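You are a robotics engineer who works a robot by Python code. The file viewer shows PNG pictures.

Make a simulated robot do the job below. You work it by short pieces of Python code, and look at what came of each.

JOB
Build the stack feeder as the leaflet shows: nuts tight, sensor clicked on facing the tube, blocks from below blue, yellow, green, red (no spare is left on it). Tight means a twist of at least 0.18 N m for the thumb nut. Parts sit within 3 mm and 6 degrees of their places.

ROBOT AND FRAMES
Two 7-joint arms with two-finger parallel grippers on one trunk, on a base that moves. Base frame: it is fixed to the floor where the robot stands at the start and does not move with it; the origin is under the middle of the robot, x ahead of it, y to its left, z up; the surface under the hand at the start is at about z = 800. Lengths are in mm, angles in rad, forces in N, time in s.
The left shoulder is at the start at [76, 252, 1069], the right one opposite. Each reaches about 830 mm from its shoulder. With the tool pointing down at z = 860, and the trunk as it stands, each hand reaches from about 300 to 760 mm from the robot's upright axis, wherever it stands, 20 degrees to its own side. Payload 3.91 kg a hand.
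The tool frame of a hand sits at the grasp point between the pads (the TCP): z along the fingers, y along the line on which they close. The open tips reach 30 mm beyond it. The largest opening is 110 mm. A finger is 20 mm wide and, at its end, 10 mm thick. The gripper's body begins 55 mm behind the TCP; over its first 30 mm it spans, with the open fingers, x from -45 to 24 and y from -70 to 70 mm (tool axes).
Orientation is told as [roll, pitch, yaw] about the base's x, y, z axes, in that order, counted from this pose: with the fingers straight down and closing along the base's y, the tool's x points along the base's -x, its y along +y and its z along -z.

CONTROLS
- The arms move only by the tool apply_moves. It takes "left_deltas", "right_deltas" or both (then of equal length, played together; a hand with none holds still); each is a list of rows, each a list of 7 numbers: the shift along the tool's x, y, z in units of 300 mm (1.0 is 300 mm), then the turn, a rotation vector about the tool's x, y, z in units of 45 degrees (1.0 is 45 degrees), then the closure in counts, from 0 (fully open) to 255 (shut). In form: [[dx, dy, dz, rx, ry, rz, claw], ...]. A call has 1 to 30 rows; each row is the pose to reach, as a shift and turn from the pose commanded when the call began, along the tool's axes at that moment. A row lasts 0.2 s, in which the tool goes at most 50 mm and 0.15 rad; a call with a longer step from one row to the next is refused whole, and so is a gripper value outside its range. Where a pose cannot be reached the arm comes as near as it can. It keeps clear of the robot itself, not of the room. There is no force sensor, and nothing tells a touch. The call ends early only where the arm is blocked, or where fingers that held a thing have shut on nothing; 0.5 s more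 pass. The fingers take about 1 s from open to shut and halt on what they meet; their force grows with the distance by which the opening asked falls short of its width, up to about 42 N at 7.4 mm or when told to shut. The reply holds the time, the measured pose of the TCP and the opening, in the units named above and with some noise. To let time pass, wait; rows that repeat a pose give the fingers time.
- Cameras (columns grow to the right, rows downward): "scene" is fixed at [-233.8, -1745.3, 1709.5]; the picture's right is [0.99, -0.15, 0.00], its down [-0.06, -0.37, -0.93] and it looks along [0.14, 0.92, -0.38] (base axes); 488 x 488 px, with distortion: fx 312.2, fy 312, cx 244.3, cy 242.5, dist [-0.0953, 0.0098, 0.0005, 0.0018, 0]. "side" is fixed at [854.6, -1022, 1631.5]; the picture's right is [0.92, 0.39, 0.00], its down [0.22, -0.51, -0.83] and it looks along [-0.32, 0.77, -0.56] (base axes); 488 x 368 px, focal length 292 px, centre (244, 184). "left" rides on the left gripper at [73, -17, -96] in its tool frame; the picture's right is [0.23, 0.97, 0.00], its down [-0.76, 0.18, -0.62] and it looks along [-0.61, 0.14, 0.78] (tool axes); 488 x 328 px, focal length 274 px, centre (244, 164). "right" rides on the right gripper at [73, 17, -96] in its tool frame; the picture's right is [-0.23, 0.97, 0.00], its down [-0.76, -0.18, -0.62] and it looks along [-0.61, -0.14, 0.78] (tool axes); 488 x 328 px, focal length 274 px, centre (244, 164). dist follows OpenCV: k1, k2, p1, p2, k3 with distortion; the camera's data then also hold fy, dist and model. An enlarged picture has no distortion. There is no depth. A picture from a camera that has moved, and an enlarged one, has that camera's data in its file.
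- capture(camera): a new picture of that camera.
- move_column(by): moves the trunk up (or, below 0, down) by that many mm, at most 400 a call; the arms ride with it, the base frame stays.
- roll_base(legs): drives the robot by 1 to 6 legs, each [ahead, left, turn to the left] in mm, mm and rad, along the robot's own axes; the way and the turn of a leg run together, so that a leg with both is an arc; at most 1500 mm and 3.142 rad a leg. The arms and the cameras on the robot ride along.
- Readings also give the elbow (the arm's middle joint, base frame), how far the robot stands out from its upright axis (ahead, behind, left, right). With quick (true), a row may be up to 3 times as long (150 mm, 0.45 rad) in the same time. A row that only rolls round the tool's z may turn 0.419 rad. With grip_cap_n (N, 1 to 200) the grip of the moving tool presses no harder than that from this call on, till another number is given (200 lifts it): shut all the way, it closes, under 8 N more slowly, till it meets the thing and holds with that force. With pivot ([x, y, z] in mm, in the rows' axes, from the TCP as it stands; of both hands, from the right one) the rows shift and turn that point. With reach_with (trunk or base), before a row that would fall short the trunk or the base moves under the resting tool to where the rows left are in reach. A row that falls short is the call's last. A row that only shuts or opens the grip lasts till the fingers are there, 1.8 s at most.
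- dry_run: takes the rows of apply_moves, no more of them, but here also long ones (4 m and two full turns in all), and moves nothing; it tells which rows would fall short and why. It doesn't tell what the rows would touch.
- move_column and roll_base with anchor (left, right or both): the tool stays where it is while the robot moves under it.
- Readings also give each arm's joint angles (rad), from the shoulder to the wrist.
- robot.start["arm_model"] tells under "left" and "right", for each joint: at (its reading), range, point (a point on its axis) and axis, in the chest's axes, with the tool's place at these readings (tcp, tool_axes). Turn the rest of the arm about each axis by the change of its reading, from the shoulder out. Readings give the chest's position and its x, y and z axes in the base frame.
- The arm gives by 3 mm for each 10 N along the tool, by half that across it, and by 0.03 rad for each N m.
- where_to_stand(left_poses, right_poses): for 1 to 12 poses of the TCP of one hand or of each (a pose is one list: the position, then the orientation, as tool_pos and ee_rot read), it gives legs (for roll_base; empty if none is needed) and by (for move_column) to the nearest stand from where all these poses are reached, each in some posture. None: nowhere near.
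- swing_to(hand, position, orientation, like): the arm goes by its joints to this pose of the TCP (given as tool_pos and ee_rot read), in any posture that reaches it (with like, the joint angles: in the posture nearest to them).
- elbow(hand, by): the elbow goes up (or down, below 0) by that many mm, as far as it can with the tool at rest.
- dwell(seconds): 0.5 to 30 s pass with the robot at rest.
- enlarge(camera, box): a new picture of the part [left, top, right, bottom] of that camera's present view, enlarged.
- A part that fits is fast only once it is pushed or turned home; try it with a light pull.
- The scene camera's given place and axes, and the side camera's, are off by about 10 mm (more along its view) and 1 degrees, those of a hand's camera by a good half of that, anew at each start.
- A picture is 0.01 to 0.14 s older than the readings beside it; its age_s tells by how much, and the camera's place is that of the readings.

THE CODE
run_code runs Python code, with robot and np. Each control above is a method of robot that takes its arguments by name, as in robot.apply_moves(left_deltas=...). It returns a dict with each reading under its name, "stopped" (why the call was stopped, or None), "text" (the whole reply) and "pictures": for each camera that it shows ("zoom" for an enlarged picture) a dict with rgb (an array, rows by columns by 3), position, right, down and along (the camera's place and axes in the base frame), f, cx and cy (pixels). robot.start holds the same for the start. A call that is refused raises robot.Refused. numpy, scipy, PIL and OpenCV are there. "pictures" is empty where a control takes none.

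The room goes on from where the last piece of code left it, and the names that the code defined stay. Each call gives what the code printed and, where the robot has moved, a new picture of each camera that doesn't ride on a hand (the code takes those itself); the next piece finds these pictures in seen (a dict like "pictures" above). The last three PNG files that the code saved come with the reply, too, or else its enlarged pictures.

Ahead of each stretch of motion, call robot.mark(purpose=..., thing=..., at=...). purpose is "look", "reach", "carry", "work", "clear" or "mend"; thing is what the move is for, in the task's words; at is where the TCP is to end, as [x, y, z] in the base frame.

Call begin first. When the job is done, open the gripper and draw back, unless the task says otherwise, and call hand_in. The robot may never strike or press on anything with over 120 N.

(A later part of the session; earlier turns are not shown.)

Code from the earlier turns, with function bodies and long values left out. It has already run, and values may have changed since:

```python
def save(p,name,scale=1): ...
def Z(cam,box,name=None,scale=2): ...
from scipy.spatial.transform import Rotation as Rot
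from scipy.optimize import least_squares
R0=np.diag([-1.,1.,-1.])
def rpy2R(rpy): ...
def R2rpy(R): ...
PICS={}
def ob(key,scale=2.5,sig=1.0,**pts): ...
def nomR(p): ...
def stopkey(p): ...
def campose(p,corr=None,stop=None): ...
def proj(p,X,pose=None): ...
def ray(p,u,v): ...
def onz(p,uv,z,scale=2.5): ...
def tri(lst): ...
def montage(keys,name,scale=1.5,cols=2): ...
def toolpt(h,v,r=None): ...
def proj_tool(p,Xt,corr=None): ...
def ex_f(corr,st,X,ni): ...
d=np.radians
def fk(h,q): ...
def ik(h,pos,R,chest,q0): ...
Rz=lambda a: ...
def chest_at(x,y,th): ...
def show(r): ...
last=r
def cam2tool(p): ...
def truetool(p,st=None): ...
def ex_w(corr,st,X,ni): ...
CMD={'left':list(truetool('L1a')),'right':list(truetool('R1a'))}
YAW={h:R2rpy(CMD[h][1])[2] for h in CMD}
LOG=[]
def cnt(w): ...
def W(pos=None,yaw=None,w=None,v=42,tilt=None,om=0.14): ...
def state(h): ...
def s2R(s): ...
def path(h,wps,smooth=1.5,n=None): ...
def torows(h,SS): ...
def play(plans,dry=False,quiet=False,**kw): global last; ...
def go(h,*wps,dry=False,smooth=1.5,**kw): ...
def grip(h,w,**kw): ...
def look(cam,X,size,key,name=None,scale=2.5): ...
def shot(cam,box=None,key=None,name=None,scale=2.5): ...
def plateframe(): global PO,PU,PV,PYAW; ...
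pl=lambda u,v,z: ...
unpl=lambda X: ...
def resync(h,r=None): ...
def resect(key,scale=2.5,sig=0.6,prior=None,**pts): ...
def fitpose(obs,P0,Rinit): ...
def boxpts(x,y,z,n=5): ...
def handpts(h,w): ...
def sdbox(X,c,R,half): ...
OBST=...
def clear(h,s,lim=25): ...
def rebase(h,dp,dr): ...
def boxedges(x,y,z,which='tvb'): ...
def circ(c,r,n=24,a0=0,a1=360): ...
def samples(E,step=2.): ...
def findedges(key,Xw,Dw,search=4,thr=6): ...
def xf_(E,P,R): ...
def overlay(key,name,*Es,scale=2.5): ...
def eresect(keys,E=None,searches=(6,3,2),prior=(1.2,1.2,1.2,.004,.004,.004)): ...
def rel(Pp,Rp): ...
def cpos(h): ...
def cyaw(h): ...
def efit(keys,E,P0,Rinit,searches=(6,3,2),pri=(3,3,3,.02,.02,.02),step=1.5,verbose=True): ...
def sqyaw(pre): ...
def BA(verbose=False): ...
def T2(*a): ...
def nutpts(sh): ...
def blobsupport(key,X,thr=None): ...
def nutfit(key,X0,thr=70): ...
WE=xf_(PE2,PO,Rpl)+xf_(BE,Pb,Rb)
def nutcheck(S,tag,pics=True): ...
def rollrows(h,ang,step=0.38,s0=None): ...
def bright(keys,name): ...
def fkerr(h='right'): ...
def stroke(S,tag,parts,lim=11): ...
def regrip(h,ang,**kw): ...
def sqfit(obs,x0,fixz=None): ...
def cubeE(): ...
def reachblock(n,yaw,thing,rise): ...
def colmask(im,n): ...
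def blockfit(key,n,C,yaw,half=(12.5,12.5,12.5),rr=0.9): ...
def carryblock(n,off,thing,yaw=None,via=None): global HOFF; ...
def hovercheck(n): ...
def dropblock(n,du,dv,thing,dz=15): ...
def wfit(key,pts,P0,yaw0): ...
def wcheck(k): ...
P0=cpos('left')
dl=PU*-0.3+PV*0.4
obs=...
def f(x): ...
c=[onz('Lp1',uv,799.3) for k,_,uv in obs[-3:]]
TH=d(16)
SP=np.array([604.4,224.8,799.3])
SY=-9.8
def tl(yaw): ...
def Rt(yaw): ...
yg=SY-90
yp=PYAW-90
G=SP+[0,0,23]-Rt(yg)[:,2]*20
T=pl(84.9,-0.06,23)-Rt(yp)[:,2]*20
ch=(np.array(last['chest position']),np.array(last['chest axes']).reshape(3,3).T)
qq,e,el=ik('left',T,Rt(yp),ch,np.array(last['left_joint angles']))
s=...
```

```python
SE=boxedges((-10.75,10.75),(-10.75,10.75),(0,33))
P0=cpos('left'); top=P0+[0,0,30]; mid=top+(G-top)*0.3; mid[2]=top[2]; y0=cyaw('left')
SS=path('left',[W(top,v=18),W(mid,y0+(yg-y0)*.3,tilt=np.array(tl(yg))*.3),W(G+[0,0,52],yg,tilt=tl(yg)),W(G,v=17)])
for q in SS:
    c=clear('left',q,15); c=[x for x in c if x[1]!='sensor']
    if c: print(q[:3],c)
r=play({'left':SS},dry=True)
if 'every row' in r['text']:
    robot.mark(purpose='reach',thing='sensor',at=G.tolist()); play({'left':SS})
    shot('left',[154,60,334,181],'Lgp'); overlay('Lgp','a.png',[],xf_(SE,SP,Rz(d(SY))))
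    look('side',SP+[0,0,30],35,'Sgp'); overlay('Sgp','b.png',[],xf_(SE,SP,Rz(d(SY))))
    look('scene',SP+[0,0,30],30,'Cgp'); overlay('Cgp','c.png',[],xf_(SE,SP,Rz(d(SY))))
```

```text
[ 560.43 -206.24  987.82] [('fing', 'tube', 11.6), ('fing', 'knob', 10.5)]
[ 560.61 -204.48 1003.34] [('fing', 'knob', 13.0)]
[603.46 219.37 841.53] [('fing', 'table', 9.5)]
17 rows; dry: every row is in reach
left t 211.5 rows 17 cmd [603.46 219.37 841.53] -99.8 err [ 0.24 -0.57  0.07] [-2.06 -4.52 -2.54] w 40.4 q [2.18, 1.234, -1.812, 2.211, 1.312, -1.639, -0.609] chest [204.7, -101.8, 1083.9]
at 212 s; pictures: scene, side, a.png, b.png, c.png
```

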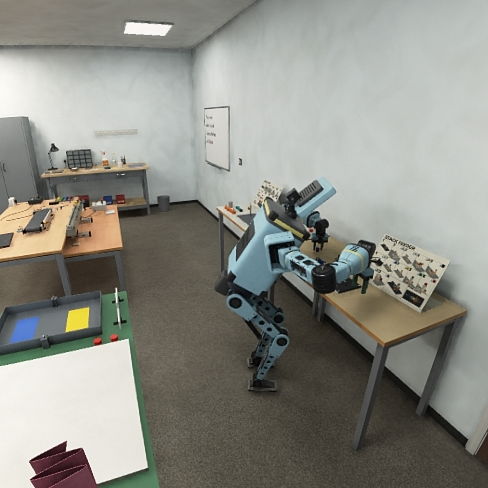

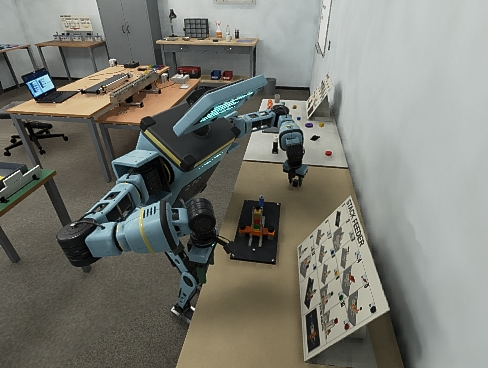

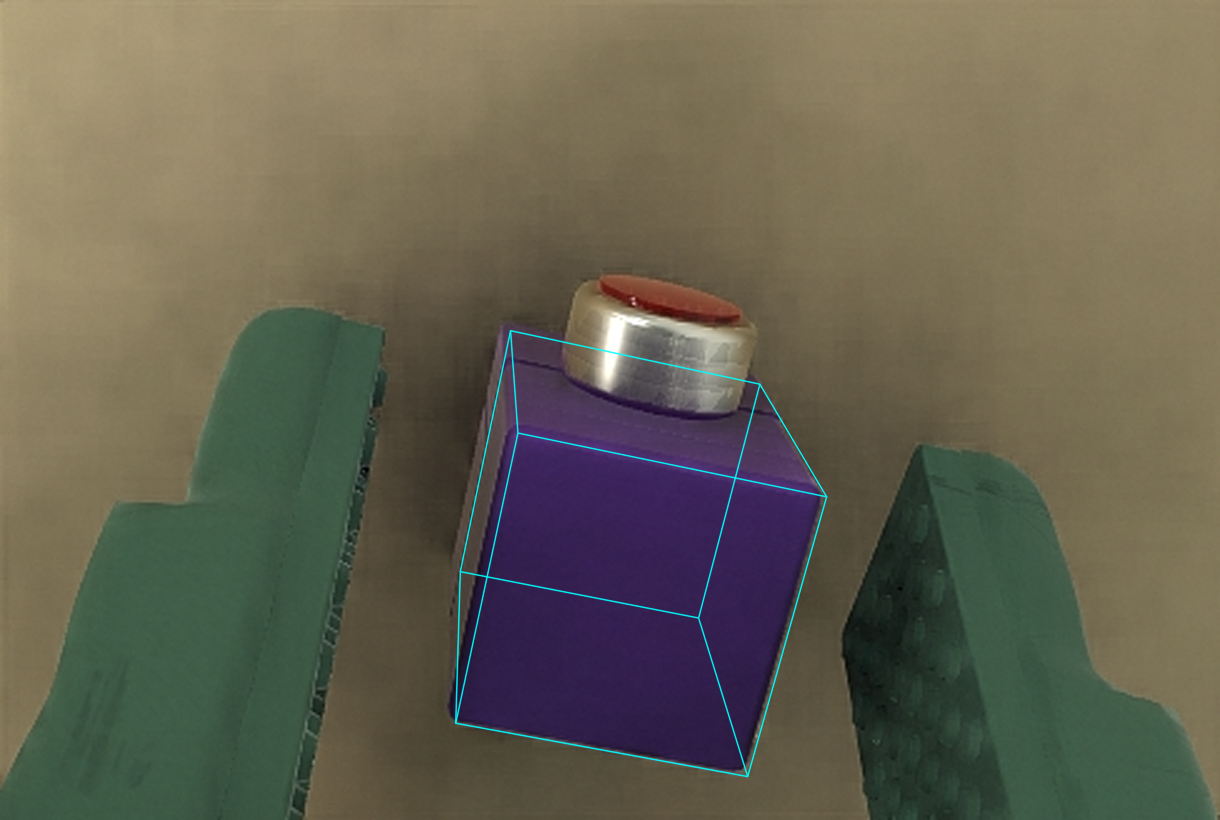

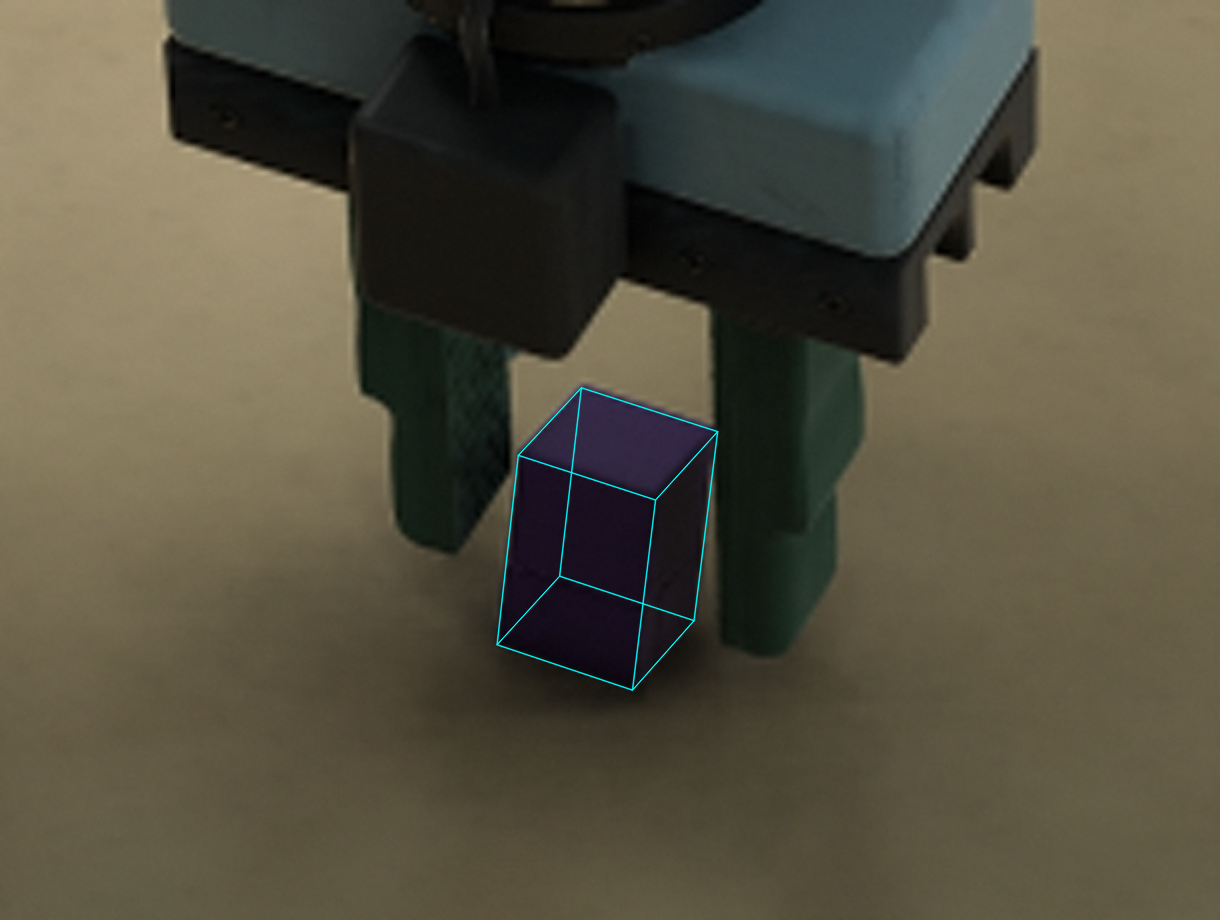

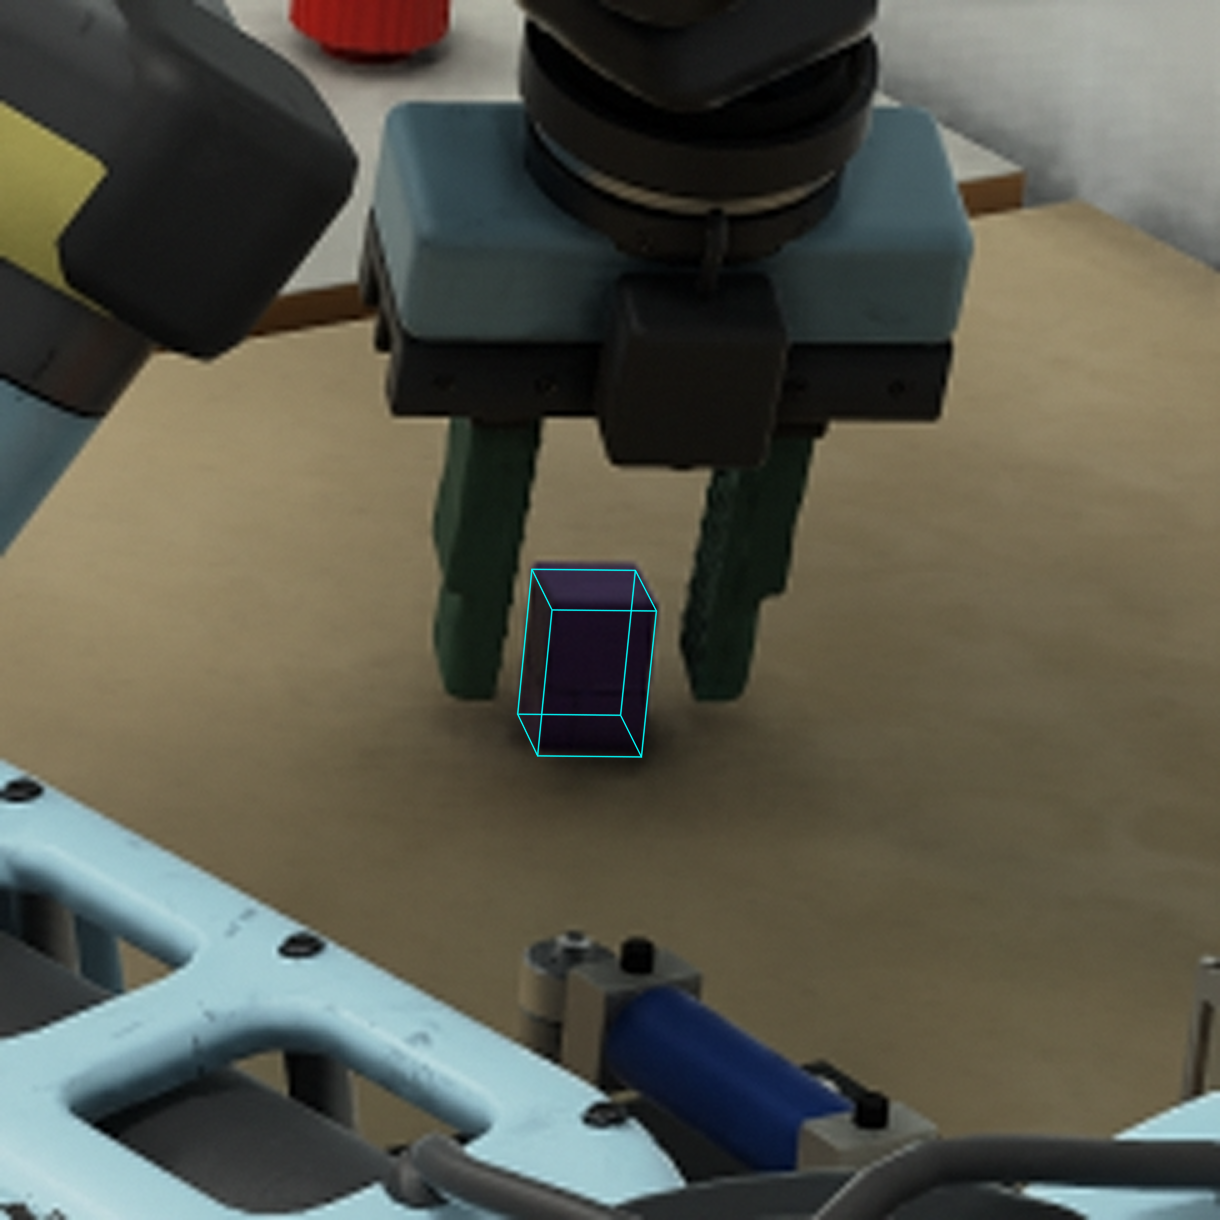

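```python
shot('left',[202,92,292,182],'Lgp1')
grip('left',0,grip_cap_n=200)
shot('left',[154,60,334,181],'Lgp2'); overlay('Lgp2','a.png',[],xf_(SE,SP,Rz(d(SY))))
shot('left',[202,92,292,182],'Lgp3','c.png'); save(PICS['Lgp1'],'b.png',2.5)
print(len(WE),[ (unpl(a).round(1).tolist(),unpl(b).round(1).tolist()) for a,b in WE][:40])
```

```text
left t 212.1 rows 1 cmd [603.46 219.37 841.53] -99.8 err [ 0.24 -0.47  0.17] [-2.06 -4.52 -2.54] w 21.0 q [2.18, 1.234, -1.81, 2.211, 1.312, -1.639, -0.609] chest [204.7, -101.8, 1083.9]
34 [([-233.6, -84.3, 0.0], [124.0, -84.3, 0.0]), ([124.0, -84.3, 0.0], [124.0, 84.3, 0.0]), ([124.0, 84.3, 0.0], [-233.6, 84.3, 0.0]), ([-233.6, 84.3, 0.0], [-233.6, -84.3, 0.0]), ([-96.2, -24.4, 26.4], [-96.2, 24.4, 26.4]), ([-85.2, -14.3, 26.4], [-85.2, 14.3, 26.4]), ([21.7, 14.3, 8.0], [61.8, 14.4, 8.0]), ([21.7, 24.4, 8.0], [61.8, 24.4, 8.0]), ([61.8, 14.4, 8.0], [61.8, 24.4, 8.0]), ([21.7, -14.4, 8.0], [61.8, -14.3, 8.0]), ([21.7, -24.4, 8.0], [61.8, -24.4, 8.0]), ([61.8, -14.3, 8.0], [61.8, -24.4, 8.0]), ([80.9, -4.0, 12.1], [88.9, -4.0, 12.1]), ([88.9, -4.0, 12.1], [88.9, 4.0, 12.1]), ([88.9, 4.0, 12.1], [80.9, 4.0, 12.1]), ([80.9, 4.0, 12.1], [80.9, -4.0, 12.1]), ([-96.2, 24.4, 26.4], [-26.0, 24.4, 26.4]), ([-96.2, -24.4, 26.4], [-26.0, -24.4, 26.4]), ([-22.7, 23.4, 46.1], [-22.7, -22.6, 46.1]), ([-22.7, -22.6, 46.1], [23.3, -22.6, 46.1]), ([23.3, -22.6, 46.1], [23.3, 23.4, 46.1]), ([23.3, 23.4, 46.1], [-22.7, 23.4, 46.1]), ([-17.4, 18.1, 46.1], [-17.4, -17.2, 46.1]), ([-17.4, -17.2, 46.1], [17.9, -17.2, 46.1]), ([17.9, -17.2, 46.1], [17.9, 18.1, 46.1]), ([17.9, 18.1, 46.1], [-17.4, 18.1, 46.1]), ([-15.5, -68.4, 34.5], [16.1, -68.4, 34.5]), ([16.1, -29.6, 34.5], [16.1, -68.4, 34.5]), ([-15.5, -29.6, 34.5], [-15.5, -68.4, 34.5]), ([16.1, -24.6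, 27.5], [16.1, -68.4, 27.5]), ([-15.5, 69.2, 34.5], [16.1, 69.2, 34.5]), ([16.1, 30.4, 34.5], [16.1, 69.2, 34.5]), ([-15.5, 30.5, 34.5], [-15.5, 69.2, 34.5]), ([16.1, 25.4, 27.5], [16.1, 69.2, 27.5])]
at 212 s; pictures: scene, side, a.png, c.png, b.png
```

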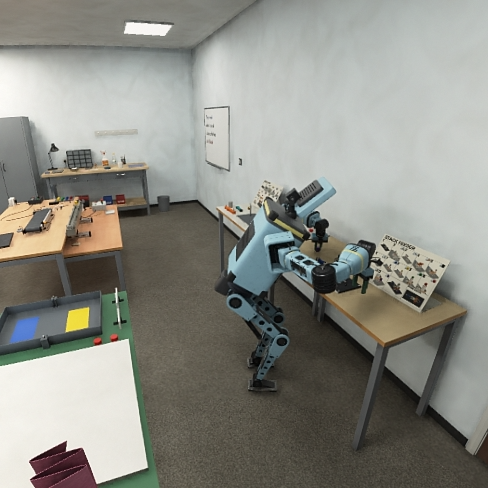

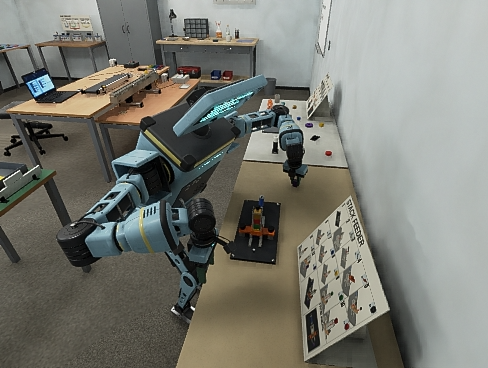

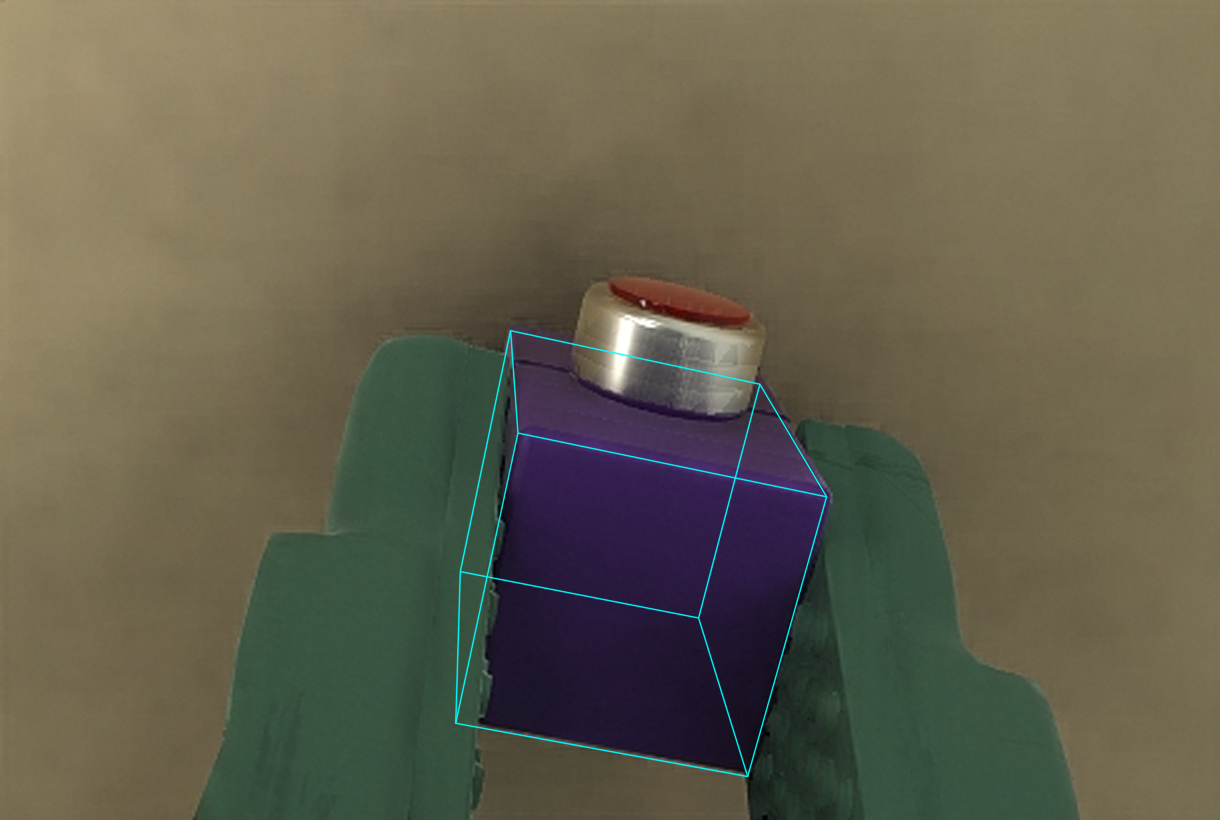

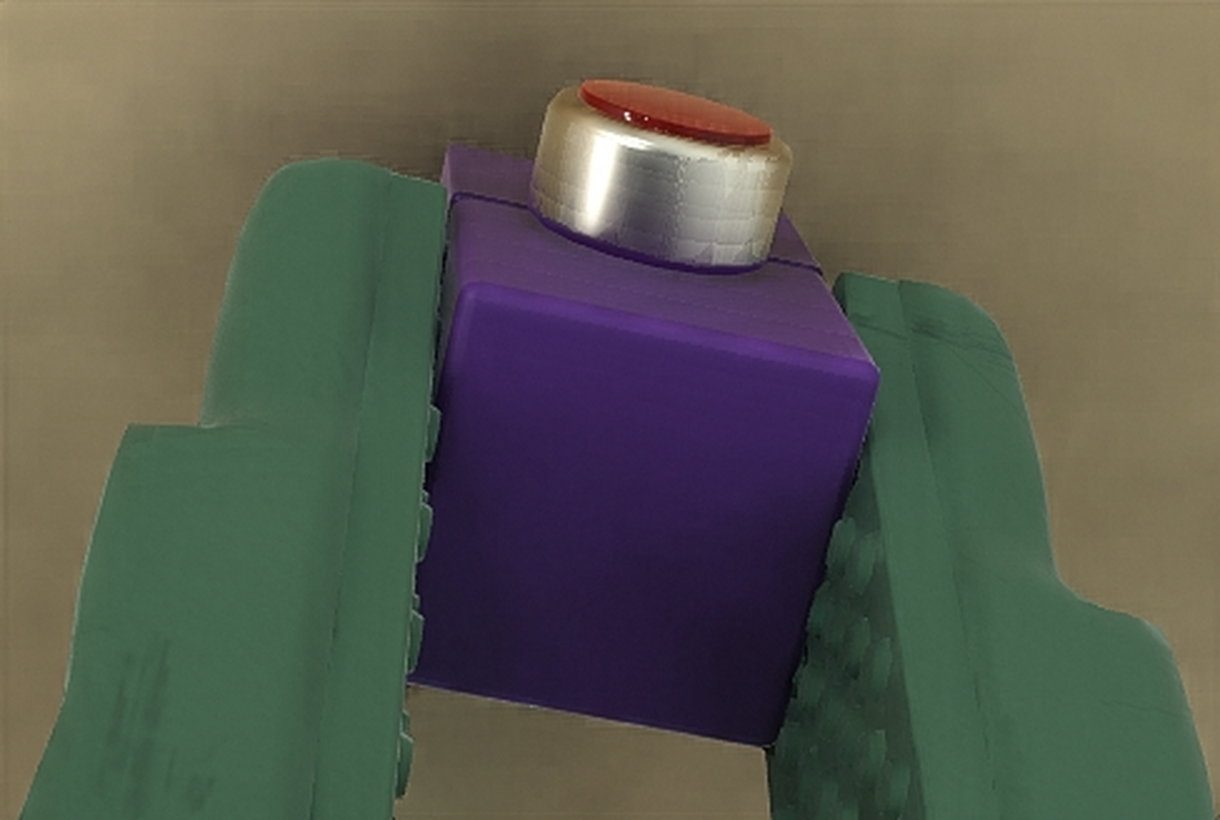

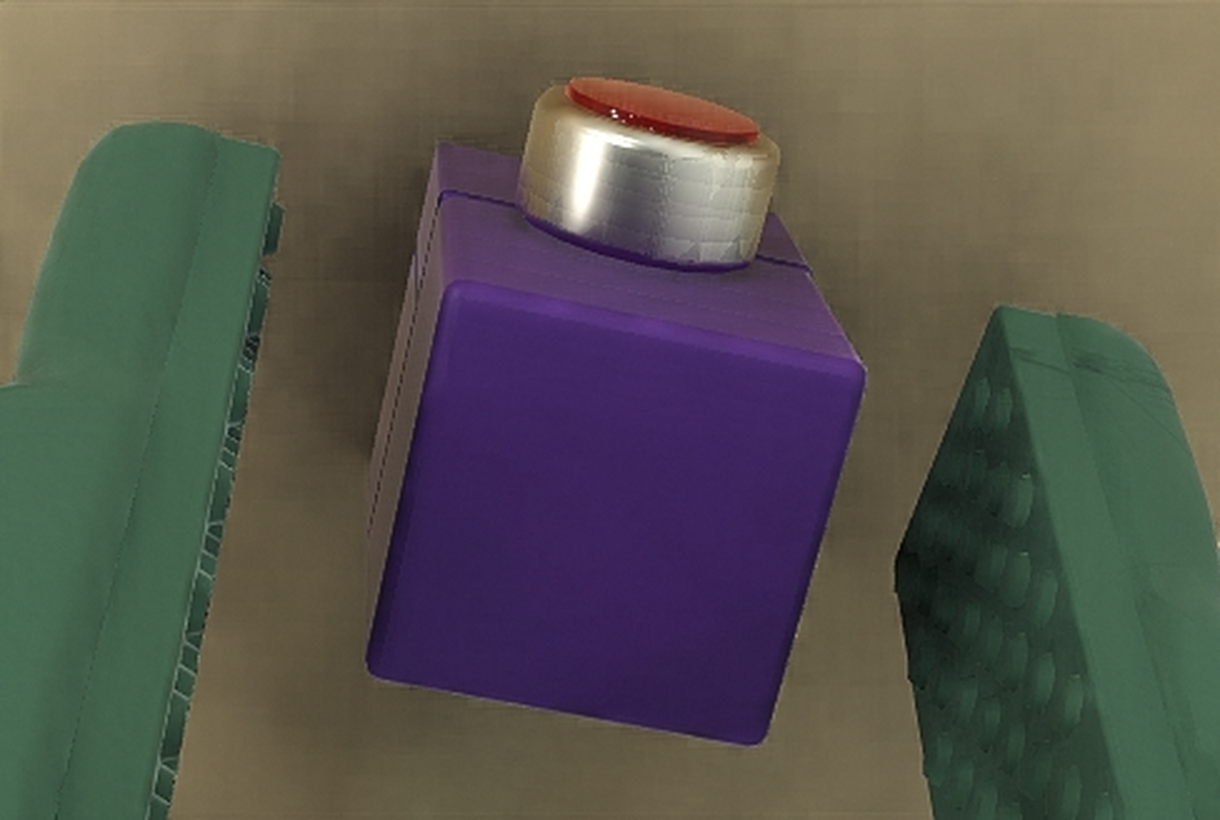

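```python
obs=[((-1,1,0),(438,141)),((1,1,0),(774,211)),((-1,-1,0),(369,478)),((-1,1,1),(440,190)),((1,1,1),(811,269)),((-1,1,2),(452,279)),((1,1,2),(869,364)),((1,-1,2),(765,750)),((-1,-1,2),(365,680))]
def f(x,sh=0): return np.concatenate([proj('Lgp1',np.array([x[0],x[1],799.3])+Rz(d(x[2]))@[a*x[3],b*x[3],[0,x[4],x[5]][c]])-(np.array(uv)+sh*np.array([11+1.5*c,2.2]))/2.5 for (a,b,c),uv in obs])
s=least_squares(f,[604,225,-9.8,10.8,12,34],args=(1,)); print(s.x,np.sqrt(np.mean(s.fun**2)))
P,R=truetool('Lgp1'); SOFF=R.T@(np.array([s.x[0],s.x[1],799.3])-P); SROT=R.T@Rz(d(s.x[2])); print(SOFF)
hs=s.x[3]; SE=boxedges((-hs,hs),(-hs,hs),(0,s.x[5]))
rp=Rot.from_matrix(Rt(yp)@R0.T).as_euler('xyz').tolist()
print(robot.where_to_stand(left_poses=[(T+[0,0,z]).tolist()+rp for z in(-10,40)])['text'])
print({k:v for k,v in last.items() if k not in('pictures','text')})
```

```text
[604.64 225.19  -9.34  10.92  13.61  33.4 ] 1.1019745713966616
[-5.93  0.17 42.23]
legs: [[75.0, -75.0, 0.0]]
by: 0.0
{'stopped': None, 'time_s': 212.1, 'left_tool_pos': [603.7, 218.9, 841.7], 'left_ee_rot': [0.005, 0.278, -1.743], 'left_grip_width': 21.0, 'left_joint angles': [2.18, 1.234, -1.81, 2.211, 1.312, -1.639, -0.609], 'left_elbow': [436.4, 427.7, 1076.4], 'right_tool_pos': [519.8, -523.1, 958.6], 'right_ee_rot': [0.002, -0.004, -2.971], 'right_grip_width': 60.1, 'right_joint angles': [2.304, 1.293, -1.541, 2.058, -1.429, 1.731, 0.464], 'right_elbow': [257.5, -680.0, 1099.4], "left joints allow a turn about the tool's z of": [2.269, -3.665], 'trunk travel left (down, up)': [-339.0, 176.0], 'robot x, y, heading': [144.6, -93.5, -0.14], 'stands out': [530.0, 309.0, 627.0, 632.0], 'chest position': [204.7, -101.8, 1083.9], 'chest axes': [[0.8441, -0.1203, -0.5225], [0.1411, 0.99, 0.0], [0.5172, -0.0737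, 0.8527]]}
at 212 s; pictures: scene, side
```

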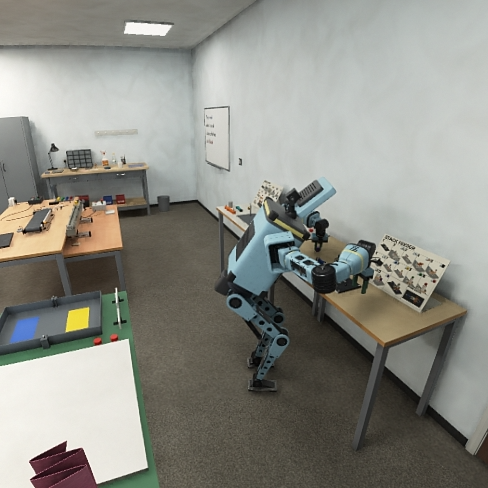

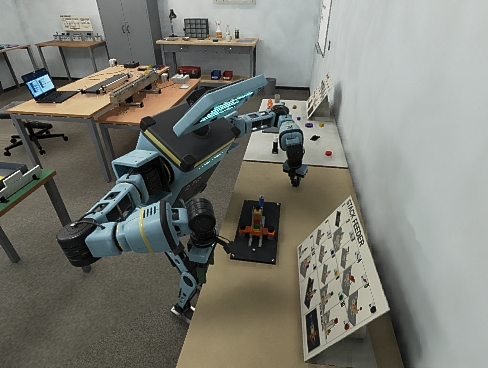

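```python
robot.mark(purpose='carry',thing='sensor',at=T.tolist())
go('left',W(cpos('left')+[0,0,60],v=25))
b0=last
r=robot.roll_base(legs=[[45,-150,0]]); print(r['text']); last=r
def bpose(r): 
    y=r['chest axes'][1]; return np.array(r['robot x, y, heading'][:2]+[0.]),np.arctan2(-y[0],y[1])
(p0,a0),(p1,a1)=bpose(b0),bpose(r); Rd=Rz(a1-a0); print(p1-p0,a1-a0)
for h in('left','right'):
    CMD[h]=[p1+Rd@(CMD[h][0]-p0),Rd@CMD[h][1]]; YAW[h]+=a1-a0
    print(h,CMD[h][0],np.array(r[h+'_tool_pos'])-CMD[h][0],Rot.from_matrix(rpy2R(r[h+'_ee_rot'])@CMD[h][1].T).as_rotvec()*1000,state(h))
shot('left',[202,92,292,182],'Lp4'); P,R=truetool('Lp4'); overlay('Lp4','a.png',[],xf_(SE,P+R@SOFF,R@SROT))
shot('left',None,'Lp5'); overlay('Lp5','b.png',WE)
look('side',P+R@SOFF+[0,0,20],35,'Sp4'); overlay('Sp4','c.png',[],xf_(SE,P+R@SOFF,R@SROT))
```

```text
left t 213.3 rows 4 cmd [603.46 219.37 901.53] -99.8 err [-0.76  0.13 -0.03] [-2.06 -4.52 -2.54] w 21.0 q [2.318, 1.248, -1.759, 2.227, 1.45, -1.754, -0.641] chest [204.7, -101.8, 1084.0]
time_s: 215.6
left_tool_pos: [626.2, 64.8, 900.5]
left_ee_rot: [0.004, 0.279, -1.737]
left_grip_width: 21.0
left_joint angles: [2.316, 1.248, -1.759, 2.227, 1.449, -1.754, -0.641]
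left_elbow: [454.0, 276.0, 1096.7]
right_tool_pos: [545.6, -677.2, 960.1]
right_ee_rot: [0.002, -0.004, -2.968]
right_grip_width: 60.1
right_joint angles: [2.304, 1.293, -1.541, 2.058, -1.429, 1.731, 0.464]
right_elbow: [285.2, -832.7, 1097.2]
trunk travel left (down, up): [-338.0, 176.0]
robot x, y, heading: [172.3, -249.9, -0.141]
stands out: [530.0, 309.0, 627.0, 632.0]
chest position: [229.5, -256.8, 1084.1]
chest axes: [[0.8445, -0.1173, -0.5225], [0.1377, 0.9905, 0.0003], [0.5175, -0.0723, 0.8526]]
[  27.7 -156.4    0. ] 0.003436452382358457
left [630.08  64.54 901.53] [-3.88  0.26 -1.03] [-0.89 -3.75  0.3 ] [630.08  64.54 901.53  -1.74   0.28  -0.05   0.  ]
right [ 549.16 -675.11  960.  ] [-3.56 -2.09  0.1 ] [-2.67  3.59 -4.37] [ 549.16 -675.11  960.     -2.96    0.      0.     60.  ]
at 216 s; pictures: scene, side, a.png, b.png, c.png
```

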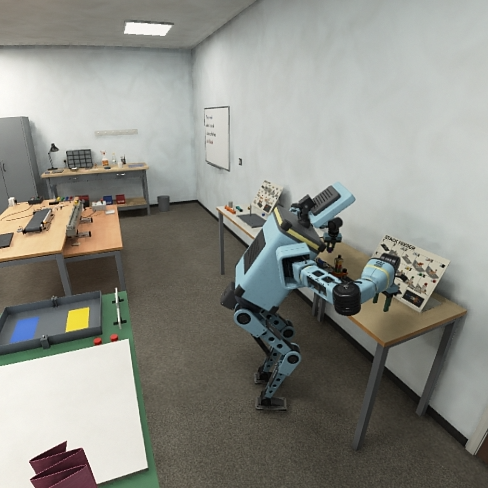

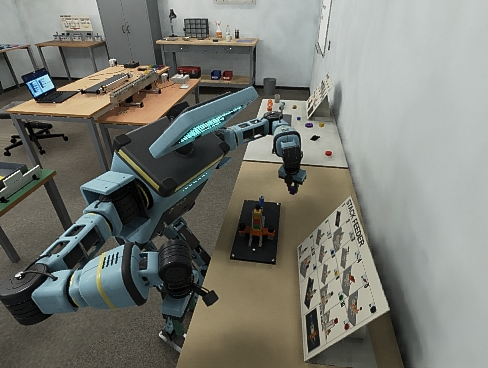

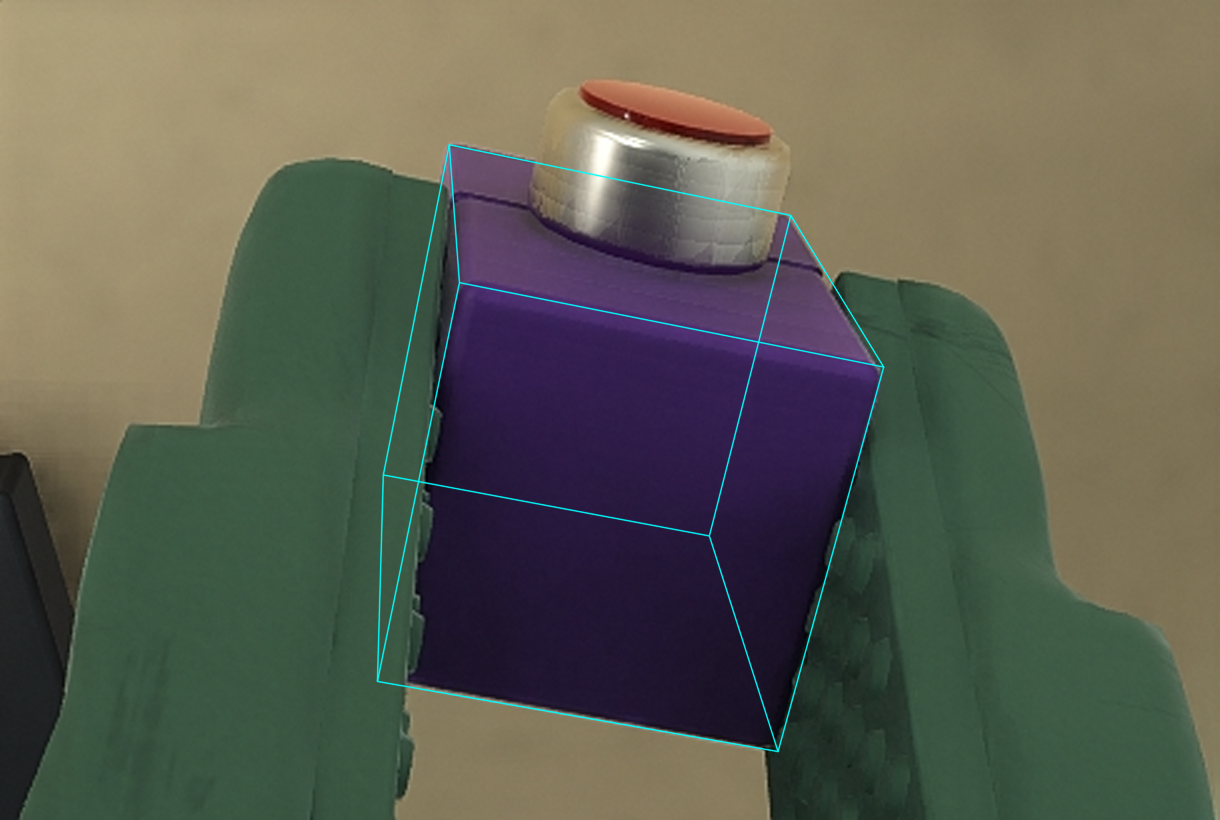

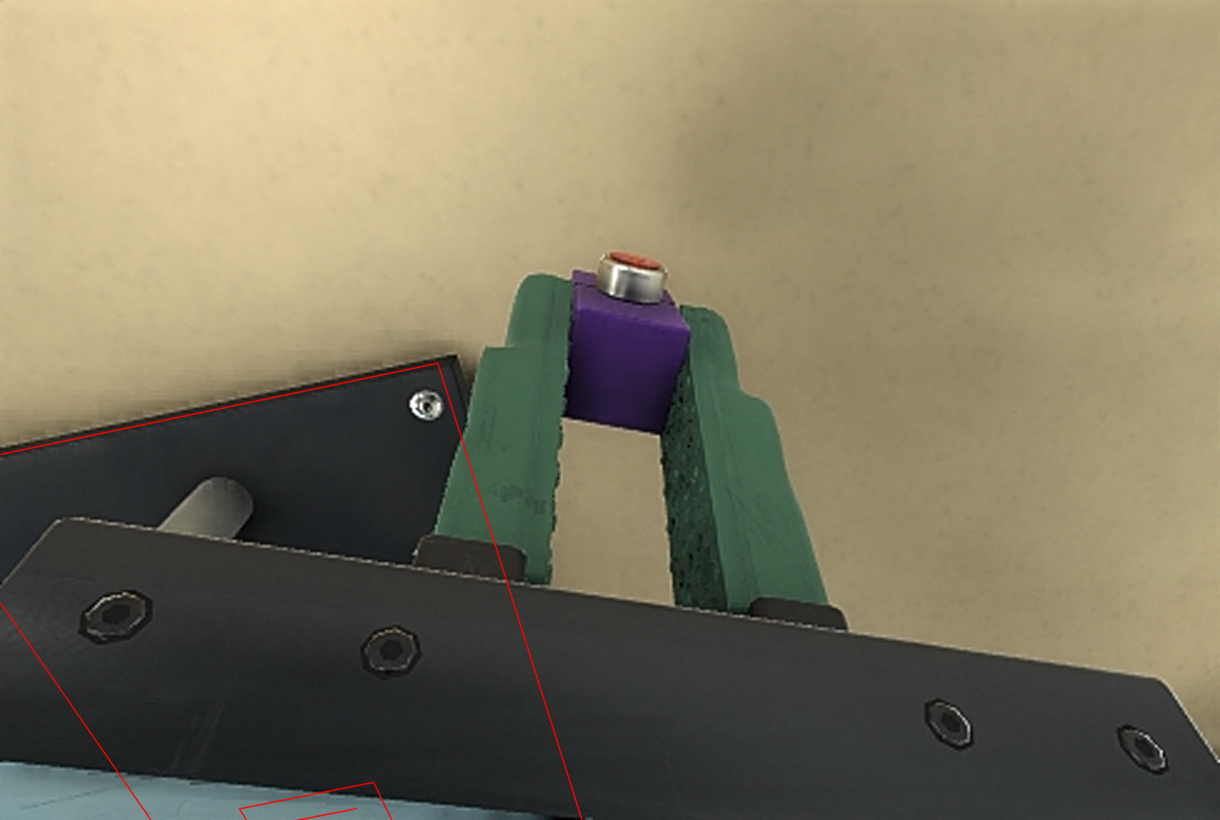

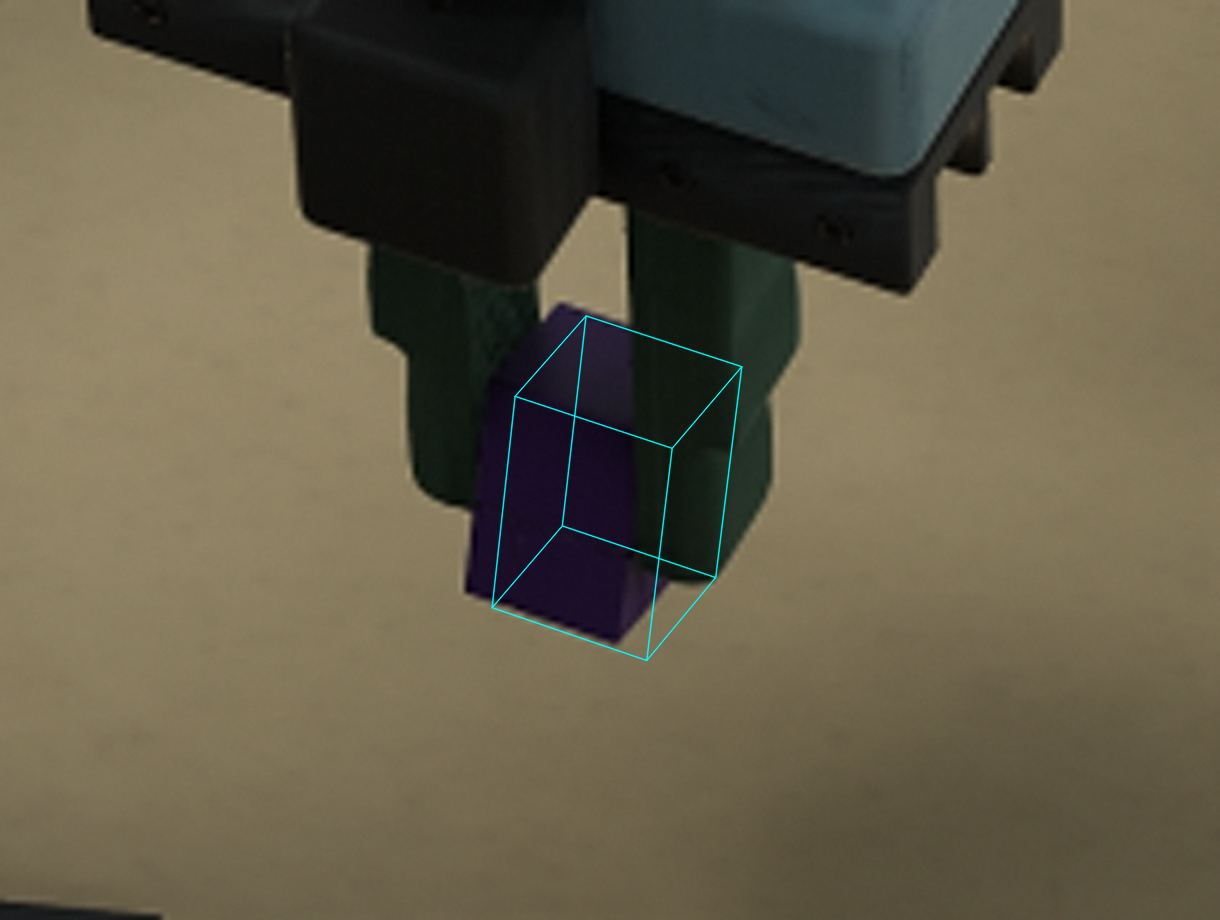

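```python
for h in('left','right'): rebase(h,[-3.4,1.0,0],[0,0,0])
OBST.pop('sensor',None)
OBST['nutf']=(pl(0,55.5,40),OBST['plate'][1],np.array([16,14,22.])); OBST['nutn']=(pl(0,-55.5,40),OBST['plate'][1],np.array([16,14,22.]))
yp=PYAW-90-0.3
def ST(u,v,z,yaw=None): return pl(u,v,z)-Rt(yp if yaw is None else yaw)@SOFF
wp=[W(ST(-20,82,88),yp,tilt=tl(yp),v=40),W(ST(45,66,88),v=32),W(ST(85,0,52),v=28),W(ST(84.9,0,17.5),v=11)]
SS=path('left',wp)
for q in SS:
    c=clear('left',q,22); print(unpl(q[:3]+s2R(q)@SOFF),c)
r=play({'left':np.vstack([SS,SS[-1]-[0,0,15,0,0,0,0],SS[-1]-[0,0,30,0,0,0,0]])},dry=True)
ch=(np.array(last['chest position']),np.array(last['chest axes']).reshape(3,3).T)
qq,e,el=ik('left',T,Rt(yp),ch,np.array([2.2,0.1,-1.7,1.5,1.7,-1.7,0])); print(qq,e,'elbow',unpl(el))
if 'every row' in r['text']:
    play({'left':SS}); print('elbow',unpl(last['left_elbow']))
    shot('left',None,'Lhp'); overlay('Lhp','a.png',WE)
    look('side',pl(85,0,18),30,'Shp','b.png'); look('scene',pl(40,0,130),70,'Chp','c.png')
```

```text
[-237.55  132.17   50.57] []
[-203.35  124.29   56.43] []
[-165.45  115.55   62.93] []
[-127.58  106.82   69.44] []
[-89.73  98.09  75.96] []
[-51.91  89.37  82.48] []
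[-16.17  80.98  87.16] []
[15.37 73.29 88.  ] []
[42.17 62.76 85.48] []
[58.37 43.93 75.96] []
[71.33 22.56 64.3 ] []
[82.04  4.88 52.78] []
[84.97  0.   41.76] []
[84.94  0.   30.92] []
[84.91  0.   21.15] []
[84.9  0.  17.5] [('cam', 'knob', 19.2)]
18 rows; dry: every row is in reach
[ 2.16  0.14 -1.72  1.74  1.69 -1.68  0.41] 0.00034478011810609217 elbow [-147.31   94.2   271.06]
left t 219.1 rows 16 cmd [ 581.88 -292.76  870.64] -75.86 err [ 0.82 -0.94 -0.24] [-4.86 -2.22  1.71] w 21.0 q [2.238, 0.133, -1.758, 1.737, 1.765, -1.635, 0.394] chest [229.5, -256.6, 1084.3]
elbow [-146.12   91.62  296.39]
at 219 s; pictures: scene, side, a.png, b.png, c.png
```

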